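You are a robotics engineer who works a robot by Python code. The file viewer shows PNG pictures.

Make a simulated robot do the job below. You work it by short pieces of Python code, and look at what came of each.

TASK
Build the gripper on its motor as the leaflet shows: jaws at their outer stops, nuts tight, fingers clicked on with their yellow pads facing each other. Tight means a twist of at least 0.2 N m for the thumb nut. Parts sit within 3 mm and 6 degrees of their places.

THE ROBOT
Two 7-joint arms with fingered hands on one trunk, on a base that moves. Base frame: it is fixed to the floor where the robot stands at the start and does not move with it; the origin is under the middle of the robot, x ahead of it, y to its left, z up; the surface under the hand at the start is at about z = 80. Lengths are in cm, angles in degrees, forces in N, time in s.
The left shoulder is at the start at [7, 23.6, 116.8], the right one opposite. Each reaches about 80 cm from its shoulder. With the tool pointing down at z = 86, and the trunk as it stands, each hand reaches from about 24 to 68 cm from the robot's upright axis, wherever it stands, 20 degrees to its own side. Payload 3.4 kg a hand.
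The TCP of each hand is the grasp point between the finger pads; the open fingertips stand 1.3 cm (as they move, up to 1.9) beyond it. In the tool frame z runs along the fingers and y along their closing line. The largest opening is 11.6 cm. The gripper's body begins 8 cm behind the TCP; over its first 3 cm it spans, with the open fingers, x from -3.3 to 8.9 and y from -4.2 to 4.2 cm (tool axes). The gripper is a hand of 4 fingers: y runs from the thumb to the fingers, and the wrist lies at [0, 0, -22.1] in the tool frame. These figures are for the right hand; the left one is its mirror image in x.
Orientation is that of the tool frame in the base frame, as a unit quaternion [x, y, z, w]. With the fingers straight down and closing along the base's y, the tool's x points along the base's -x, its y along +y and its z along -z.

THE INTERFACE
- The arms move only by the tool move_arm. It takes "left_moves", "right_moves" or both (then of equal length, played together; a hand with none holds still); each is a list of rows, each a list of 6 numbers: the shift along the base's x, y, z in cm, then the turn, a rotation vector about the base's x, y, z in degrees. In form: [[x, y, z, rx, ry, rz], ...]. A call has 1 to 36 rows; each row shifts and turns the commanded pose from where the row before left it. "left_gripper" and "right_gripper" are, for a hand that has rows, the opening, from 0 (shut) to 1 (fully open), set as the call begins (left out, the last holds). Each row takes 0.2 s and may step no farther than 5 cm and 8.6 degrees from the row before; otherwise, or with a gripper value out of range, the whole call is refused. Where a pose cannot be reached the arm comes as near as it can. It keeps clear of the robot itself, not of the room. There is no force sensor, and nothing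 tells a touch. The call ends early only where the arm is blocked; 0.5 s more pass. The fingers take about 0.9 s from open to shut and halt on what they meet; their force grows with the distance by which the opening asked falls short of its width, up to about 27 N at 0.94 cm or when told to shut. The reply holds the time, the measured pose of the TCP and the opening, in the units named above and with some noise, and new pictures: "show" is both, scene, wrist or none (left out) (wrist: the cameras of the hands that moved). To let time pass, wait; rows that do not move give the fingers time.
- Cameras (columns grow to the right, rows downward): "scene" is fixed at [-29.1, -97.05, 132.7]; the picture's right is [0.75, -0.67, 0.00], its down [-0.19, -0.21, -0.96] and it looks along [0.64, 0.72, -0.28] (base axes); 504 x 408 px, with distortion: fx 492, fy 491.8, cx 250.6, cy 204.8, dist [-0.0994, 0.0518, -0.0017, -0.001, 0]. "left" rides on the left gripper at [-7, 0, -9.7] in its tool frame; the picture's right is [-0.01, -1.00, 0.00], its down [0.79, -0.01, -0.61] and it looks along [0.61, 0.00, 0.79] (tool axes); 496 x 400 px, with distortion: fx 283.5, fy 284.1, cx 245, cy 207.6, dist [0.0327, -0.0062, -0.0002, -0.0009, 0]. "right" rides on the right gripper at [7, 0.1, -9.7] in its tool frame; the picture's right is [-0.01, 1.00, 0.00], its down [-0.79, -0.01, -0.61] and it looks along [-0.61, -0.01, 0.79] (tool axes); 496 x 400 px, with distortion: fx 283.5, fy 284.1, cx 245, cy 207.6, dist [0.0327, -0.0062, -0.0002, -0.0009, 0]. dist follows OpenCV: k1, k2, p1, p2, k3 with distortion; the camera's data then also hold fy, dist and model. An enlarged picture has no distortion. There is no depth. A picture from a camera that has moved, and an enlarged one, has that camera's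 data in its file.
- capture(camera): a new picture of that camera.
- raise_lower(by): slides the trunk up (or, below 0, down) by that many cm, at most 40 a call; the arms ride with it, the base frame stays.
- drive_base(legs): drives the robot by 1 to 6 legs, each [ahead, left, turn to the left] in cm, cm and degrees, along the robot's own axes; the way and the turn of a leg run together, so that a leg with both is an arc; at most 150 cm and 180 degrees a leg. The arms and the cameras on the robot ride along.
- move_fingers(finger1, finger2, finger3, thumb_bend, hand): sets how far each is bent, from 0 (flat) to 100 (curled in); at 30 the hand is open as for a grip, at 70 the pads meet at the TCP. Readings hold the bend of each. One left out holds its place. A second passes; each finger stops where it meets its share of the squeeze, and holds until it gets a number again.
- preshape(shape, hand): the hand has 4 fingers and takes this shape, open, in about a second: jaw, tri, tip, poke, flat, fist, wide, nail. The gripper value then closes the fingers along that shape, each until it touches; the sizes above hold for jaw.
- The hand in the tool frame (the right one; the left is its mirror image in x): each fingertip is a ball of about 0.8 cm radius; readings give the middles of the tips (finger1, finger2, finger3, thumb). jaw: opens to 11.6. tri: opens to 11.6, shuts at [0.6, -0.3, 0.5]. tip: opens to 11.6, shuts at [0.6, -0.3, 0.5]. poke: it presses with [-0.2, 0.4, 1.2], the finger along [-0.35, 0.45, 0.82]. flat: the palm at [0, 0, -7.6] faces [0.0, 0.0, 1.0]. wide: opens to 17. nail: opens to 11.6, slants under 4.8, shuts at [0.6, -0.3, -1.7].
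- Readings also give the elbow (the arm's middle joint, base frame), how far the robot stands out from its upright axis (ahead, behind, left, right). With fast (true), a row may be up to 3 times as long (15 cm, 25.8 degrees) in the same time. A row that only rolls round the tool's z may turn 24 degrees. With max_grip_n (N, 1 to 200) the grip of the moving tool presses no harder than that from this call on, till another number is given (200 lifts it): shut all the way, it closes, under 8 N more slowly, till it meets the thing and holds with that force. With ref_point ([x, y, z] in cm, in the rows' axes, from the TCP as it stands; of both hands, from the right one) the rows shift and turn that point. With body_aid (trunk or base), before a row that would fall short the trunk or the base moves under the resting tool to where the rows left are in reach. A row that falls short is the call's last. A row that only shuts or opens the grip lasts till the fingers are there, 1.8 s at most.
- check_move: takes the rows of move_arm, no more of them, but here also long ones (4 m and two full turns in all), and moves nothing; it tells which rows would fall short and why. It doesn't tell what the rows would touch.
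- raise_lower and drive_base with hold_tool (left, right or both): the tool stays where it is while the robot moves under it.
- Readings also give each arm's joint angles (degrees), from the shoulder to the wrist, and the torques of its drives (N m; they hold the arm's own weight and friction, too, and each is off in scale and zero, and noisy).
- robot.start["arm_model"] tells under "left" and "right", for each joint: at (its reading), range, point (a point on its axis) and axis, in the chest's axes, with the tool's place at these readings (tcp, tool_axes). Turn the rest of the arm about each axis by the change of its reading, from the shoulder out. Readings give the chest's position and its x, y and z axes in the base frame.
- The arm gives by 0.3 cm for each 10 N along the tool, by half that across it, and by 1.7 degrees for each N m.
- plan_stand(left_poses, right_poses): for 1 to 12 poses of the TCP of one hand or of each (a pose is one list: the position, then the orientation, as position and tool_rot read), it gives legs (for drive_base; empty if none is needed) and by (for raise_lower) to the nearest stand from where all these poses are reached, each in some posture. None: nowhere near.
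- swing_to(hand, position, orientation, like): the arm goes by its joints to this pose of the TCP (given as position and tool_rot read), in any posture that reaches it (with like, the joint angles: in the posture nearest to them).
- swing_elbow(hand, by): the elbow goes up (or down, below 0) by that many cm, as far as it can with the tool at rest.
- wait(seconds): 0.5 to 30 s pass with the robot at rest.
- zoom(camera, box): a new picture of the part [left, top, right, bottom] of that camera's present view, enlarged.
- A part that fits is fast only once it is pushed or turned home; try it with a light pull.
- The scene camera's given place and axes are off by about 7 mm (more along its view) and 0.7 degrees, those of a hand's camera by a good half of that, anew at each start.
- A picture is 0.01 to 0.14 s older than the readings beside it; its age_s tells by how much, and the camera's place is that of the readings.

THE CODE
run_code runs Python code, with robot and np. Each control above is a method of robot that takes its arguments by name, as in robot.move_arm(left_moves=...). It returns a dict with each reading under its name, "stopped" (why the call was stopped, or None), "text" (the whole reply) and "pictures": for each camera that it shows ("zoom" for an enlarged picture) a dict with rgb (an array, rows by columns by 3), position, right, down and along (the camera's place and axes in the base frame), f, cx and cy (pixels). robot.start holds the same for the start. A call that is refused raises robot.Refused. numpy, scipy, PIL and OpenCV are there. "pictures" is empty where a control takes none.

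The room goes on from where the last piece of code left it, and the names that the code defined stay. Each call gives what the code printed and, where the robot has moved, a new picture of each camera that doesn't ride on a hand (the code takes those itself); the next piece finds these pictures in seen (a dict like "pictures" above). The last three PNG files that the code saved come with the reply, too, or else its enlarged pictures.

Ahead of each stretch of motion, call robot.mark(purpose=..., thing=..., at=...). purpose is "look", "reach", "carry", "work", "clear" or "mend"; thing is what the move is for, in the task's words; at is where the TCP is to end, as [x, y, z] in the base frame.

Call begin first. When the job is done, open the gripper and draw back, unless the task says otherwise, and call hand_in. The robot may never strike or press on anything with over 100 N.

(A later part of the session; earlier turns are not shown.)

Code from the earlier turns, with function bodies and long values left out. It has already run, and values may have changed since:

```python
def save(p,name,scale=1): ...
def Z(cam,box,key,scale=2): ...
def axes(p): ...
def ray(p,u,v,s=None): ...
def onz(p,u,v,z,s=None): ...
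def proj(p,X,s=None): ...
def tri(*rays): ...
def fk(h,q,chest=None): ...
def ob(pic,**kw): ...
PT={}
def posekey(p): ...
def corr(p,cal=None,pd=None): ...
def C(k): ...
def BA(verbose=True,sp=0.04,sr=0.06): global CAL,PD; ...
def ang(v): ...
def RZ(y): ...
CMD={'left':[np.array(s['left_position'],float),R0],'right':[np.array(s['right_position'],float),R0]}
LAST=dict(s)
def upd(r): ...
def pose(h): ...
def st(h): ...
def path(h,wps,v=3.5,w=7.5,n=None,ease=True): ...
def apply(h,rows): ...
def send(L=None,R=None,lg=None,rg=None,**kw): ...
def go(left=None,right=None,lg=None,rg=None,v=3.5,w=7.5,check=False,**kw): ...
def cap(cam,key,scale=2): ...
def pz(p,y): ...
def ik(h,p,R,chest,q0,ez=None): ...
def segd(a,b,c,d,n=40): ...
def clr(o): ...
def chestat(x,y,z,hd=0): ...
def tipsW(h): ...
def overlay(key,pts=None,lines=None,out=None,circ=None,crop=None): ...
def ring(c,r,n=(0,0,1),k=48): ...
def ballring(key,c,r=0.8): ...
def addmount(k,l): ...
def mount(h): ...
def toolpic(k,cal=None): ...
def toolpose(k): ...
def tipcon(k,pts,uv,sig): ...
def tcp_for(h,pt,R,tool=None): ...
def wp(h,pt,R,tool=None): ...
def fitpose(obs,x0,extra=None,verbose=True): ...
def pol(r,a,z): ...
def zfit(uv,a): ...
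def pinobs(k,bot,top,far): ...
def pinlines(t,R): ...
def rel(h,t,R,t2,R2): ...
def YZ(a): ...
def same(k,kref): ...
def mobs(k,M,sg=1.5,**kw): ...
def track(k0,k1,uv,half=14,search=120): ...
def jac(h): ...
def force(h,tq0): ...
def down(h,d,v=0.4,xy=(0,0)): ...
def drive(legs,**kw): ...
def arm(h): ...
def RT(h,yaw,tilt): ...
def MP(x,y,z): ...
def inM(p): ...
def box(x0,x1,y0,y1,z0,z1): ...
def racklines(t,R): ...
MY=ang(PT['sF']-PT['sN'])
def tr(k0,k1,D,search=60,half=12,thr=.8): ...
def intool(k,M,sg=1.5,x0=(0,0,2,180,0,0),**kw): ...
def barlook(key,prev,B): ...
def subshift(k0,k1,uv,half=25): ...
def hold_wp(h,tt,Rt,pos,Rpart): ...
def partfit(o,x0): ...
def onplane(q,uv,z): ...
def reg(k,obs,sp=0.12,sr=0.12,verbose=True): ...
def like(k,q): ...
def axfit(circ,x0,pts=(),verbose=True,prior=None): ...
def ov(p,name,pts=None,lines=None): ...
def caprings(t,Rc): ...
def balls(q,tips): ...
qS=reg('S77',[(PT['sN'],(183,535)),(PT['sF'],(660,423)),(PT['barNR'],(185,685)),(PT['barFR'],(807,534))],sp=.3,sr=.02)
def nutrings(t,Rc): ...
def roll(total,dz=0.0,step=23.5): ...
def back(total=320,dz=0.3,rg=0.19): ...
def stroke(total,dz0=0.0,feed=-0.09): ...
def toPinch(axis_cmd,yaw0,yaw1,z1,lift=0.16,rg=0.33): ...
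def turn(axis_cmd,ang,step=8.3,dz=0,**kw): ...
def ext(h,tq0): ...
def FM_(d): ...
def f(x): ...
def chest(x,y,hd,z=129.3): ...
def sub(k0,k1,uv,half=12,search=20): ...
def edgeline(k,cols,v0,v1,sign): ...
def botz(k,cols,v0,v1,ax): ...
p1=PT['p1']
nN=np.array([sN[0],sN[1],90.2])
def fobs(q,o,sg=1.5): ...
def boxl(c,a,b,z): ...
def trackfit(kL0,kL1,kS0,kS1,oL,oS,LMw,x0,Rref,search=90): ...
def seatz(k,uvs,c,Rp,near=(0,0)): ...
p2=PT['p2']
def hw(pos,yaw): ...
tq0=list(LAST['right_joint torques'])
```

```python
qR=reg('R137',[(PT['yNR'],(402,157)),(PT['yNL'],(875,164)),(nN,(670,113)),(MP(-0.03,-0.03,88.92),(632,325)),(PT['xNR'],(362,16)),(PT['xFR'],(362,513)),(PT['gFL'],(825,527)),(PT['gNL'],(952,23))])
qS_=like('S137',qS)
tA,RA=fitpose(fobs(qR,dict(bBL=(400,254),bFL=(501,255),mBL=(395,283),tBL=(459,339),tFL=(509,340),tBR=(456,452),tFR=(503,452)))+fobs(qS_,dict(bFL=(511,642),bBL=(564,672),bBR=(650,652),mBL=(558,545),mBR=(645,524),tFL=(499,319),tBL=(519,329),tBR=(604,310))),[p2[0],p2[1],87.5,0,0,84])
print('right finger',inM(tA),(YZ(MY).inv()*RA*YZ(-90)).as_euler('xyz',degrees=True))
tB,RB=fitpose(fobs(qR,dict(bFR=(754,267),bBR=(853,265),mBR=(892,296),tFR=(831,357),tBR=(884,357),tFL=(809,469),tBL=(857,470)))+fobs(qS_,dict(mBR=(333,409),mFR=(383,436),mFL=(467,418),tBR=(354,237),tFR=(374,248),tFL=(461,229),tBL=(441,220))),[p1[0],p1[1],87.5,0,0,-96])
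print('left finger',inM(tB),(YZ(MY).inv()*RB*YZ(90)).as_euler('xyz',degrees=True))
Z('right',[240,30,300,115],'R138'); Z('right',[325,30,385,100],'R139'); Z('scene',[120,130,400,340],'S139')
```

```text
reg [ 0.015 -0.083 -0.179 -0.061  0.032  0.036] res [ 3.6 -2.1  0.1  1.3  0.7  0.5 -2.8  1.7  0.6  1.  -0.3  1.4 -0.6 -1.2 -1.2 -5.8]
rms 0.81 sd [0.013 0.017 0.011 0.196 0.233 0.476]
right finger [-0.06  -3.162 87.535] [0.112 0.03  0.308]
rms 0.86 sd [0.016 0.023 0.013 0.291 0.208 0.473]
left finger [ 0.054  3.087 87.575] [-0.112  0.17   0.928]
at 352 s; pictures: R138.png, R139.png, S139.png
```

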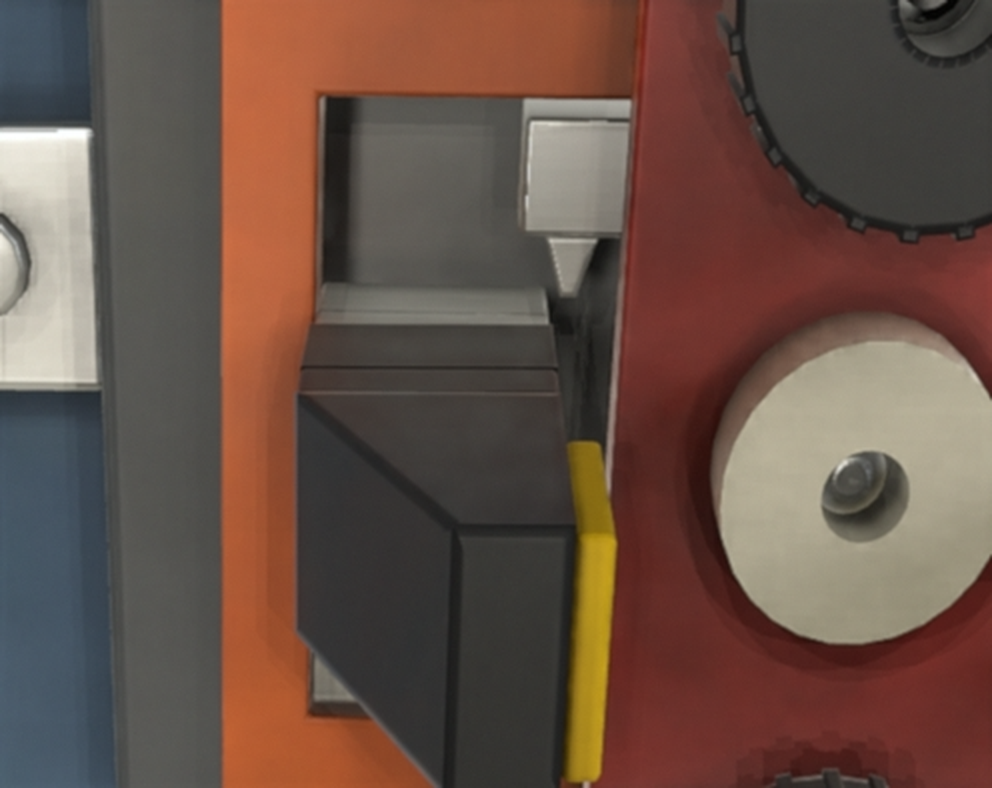

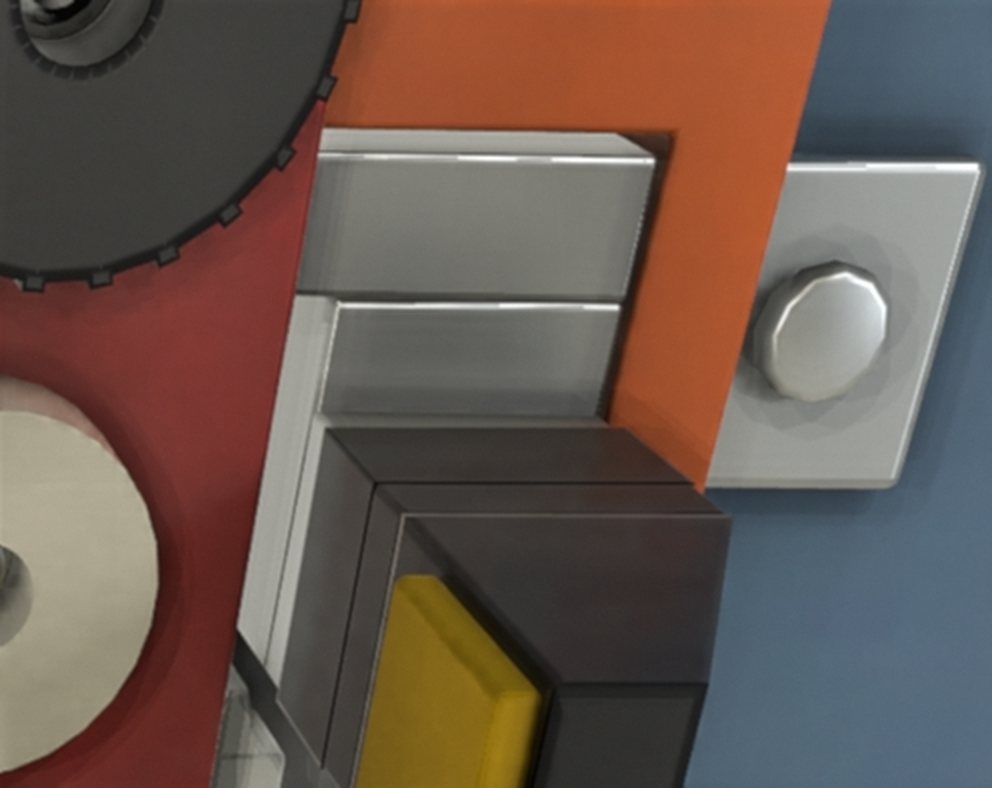

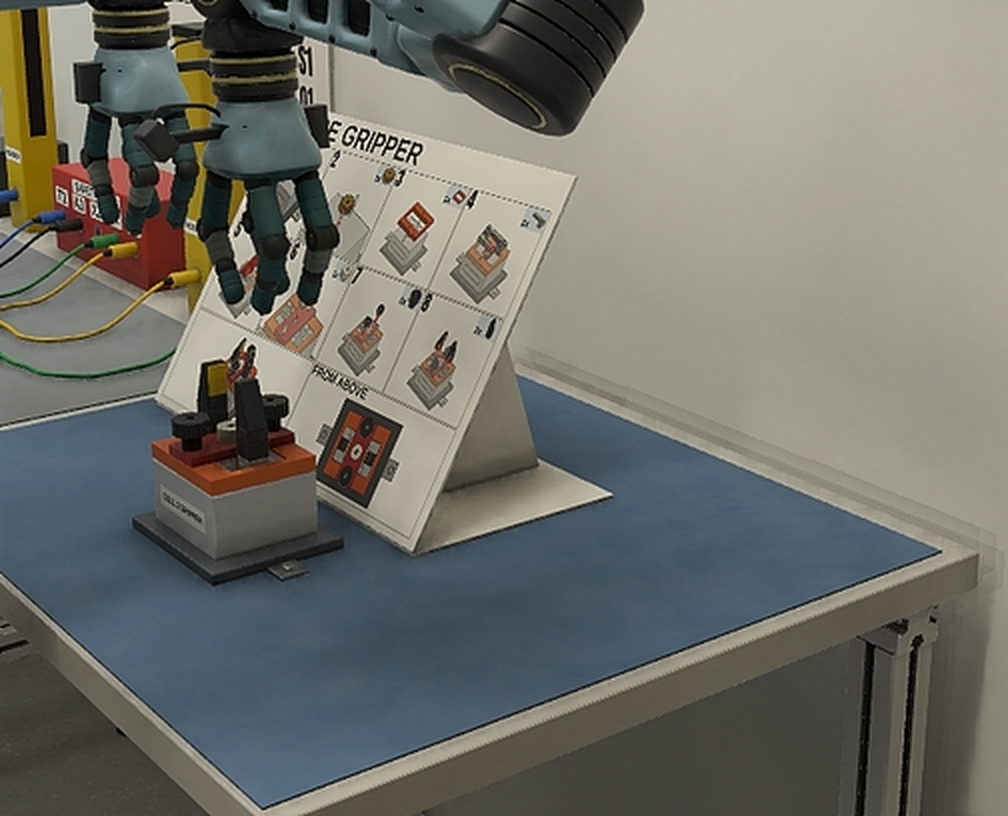

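```python
import inspect
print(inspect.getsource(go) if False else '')
print(st('right')); print(st('left'))
print(CMD['right'][0], CMD['left'][0])
r=go(right=[(np.array([42,-18,104.]),RZ(-6))],left=[(CMD['left'][0]+[0,2,1],CMD['left'][1])],rg=1,lg=1,check=True)
print(r['text'] if isinstance(r,dict) else r)
```

```text
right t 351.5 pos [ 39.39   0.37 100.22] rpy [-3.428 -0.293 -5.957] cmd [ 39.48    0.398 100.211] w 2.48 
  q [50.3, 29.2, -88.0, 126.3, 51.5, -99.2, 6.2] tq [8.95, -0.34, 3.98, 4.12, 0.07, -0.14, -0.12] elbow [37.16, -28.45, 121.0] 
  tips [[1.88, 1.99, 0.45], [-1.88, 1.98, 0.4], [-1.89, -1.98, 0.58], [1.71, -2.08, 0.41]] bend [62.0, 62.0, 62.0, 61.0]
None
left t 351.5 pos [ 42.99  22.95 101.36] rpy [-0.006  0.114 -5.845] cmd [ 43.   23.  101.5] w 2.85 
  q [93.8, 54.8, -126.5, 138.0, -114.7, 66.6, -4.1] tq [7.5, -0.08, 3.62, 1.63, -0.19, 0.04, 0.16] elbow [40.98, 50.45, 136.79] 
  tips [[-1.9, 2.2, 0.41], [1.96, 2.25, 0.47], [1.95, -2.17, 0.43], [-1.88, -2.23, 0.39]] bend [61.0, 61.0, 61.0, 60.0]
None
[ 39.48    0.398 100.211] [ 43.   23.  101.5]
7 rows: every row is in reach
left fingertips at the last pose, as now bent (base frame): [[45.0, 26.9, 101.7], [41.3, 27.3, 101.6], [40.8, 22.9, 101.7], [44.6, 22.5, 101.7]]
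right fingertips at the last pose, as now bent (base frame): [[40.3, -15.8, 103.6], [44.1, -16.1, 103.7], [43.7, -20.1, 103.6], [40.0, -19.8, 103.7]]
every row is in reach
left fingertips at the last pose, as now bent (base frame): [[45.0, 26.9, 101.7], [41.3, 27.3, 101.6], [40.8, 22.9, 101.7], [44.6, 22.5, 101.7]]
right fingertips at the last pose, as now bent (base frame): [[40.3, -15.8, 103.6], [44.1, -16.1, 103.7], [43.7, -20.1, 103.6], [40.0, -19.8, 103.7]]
at 352 s; pictures: scene
```

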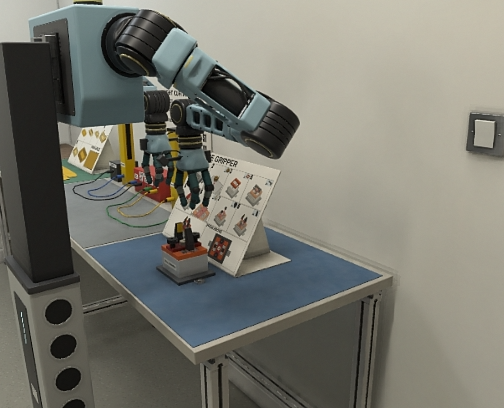

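```python
robot.mark(purpose='clear',thing='second finger',at=[42,-18,104])
r=go(right=[(np.array([42,-18,104.]),RZ(-6))],left=[(CMD['left'][0]+[0,2,1],CMD['left'][1])],rg=1,lg=1)
st('right'); st('left')
Z('scene',[150,200,220,290],'final')
Z('scene',[100,130,400,370],'final2')
```

```text
NOTE ["left joints allow a turn about the tool's z of: [170.0, -180.0]", "right joints allow a turn about the tool's z of: [200.0, -150.0]"]
right t 354.2 pos [ 41.86 -17.92 104.03] rpy [-0.126  0.223 -5.845] cmd [ 42. -18. 104.] w 11.62 
  q [53.4, 74.4, -78.1, 138.7, 65.9, -82.2, -23.4] tq [6.4, 3.67, 3.53, 2.88, -0.09, -0.14, -0.1] elbow [24.95, -42.69, 131.52] 
  tips [[1.93, 6.63, 0.53], [-1.93, 6.58, 0.44], [-1.9, -6.6, 0.51], [1.77, -6.71, 0.4]] bend [30.0, 30.0, 30.0, 30.0]
left t 354.2 pos [ 43.01  24.84 102.07] rpy [ 0.     0.    -5.845] cmd [ 43.   25.  102.5] w 11.52 
  q [92.7, 62.2, -124.3, 140.0, -114.8, 69.1, -9.7] tq [6.55, -0.47, 3.84, 1.5, -0.17, 0.03, 0.15] elbow [38.35, 52.6, 135.99] 
  tips [[-1.88, 6.63, 0.56], [1.92, 6.66, 0.42], [1.98, -6.6, 0.46], [-1.76, -6.55, 0.49]] bend [30.0, 30.0, 30.0, 30.0]
at 354 s; pictures: scene, final.png, final2.png
```

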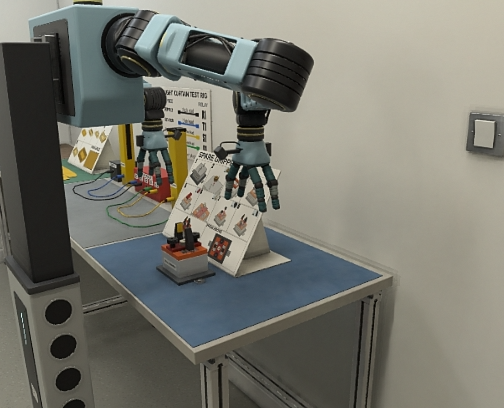

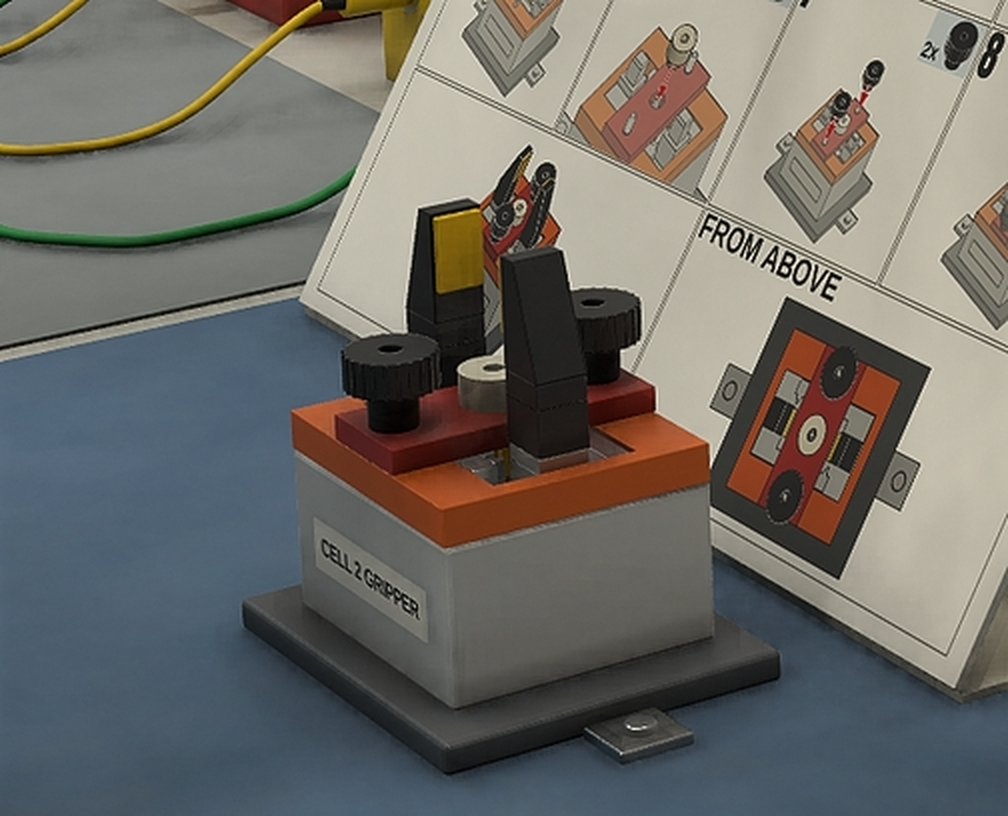

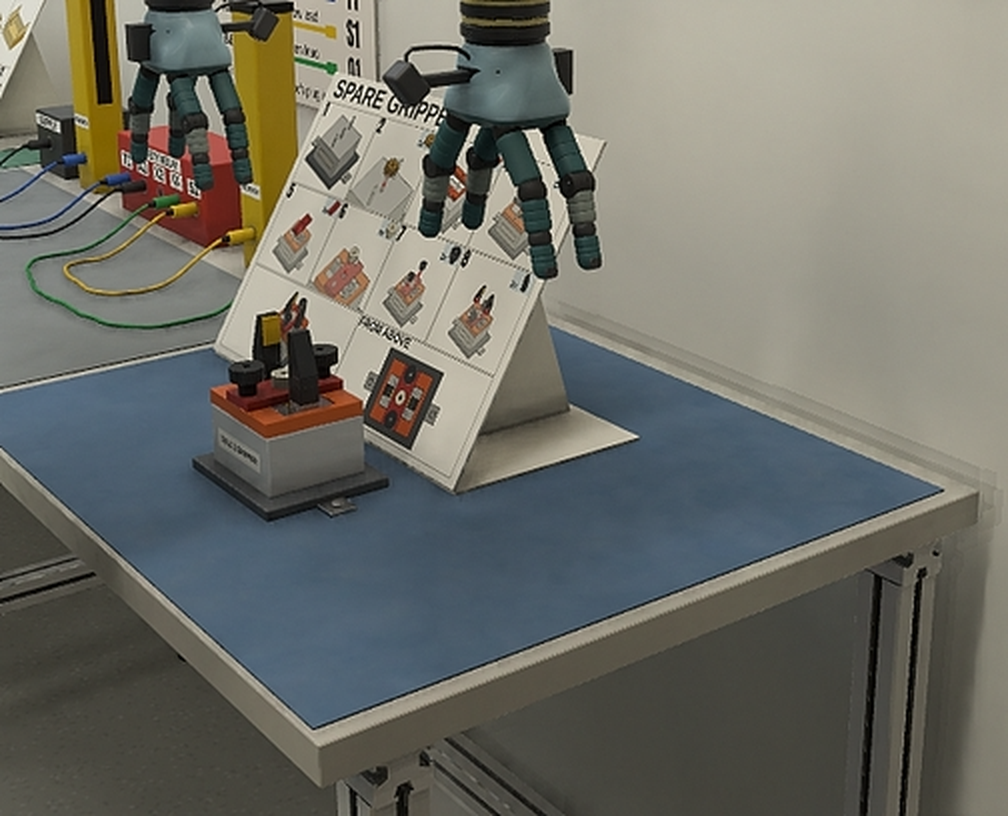

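Request:
hand_in()

```text
Handed in.
```

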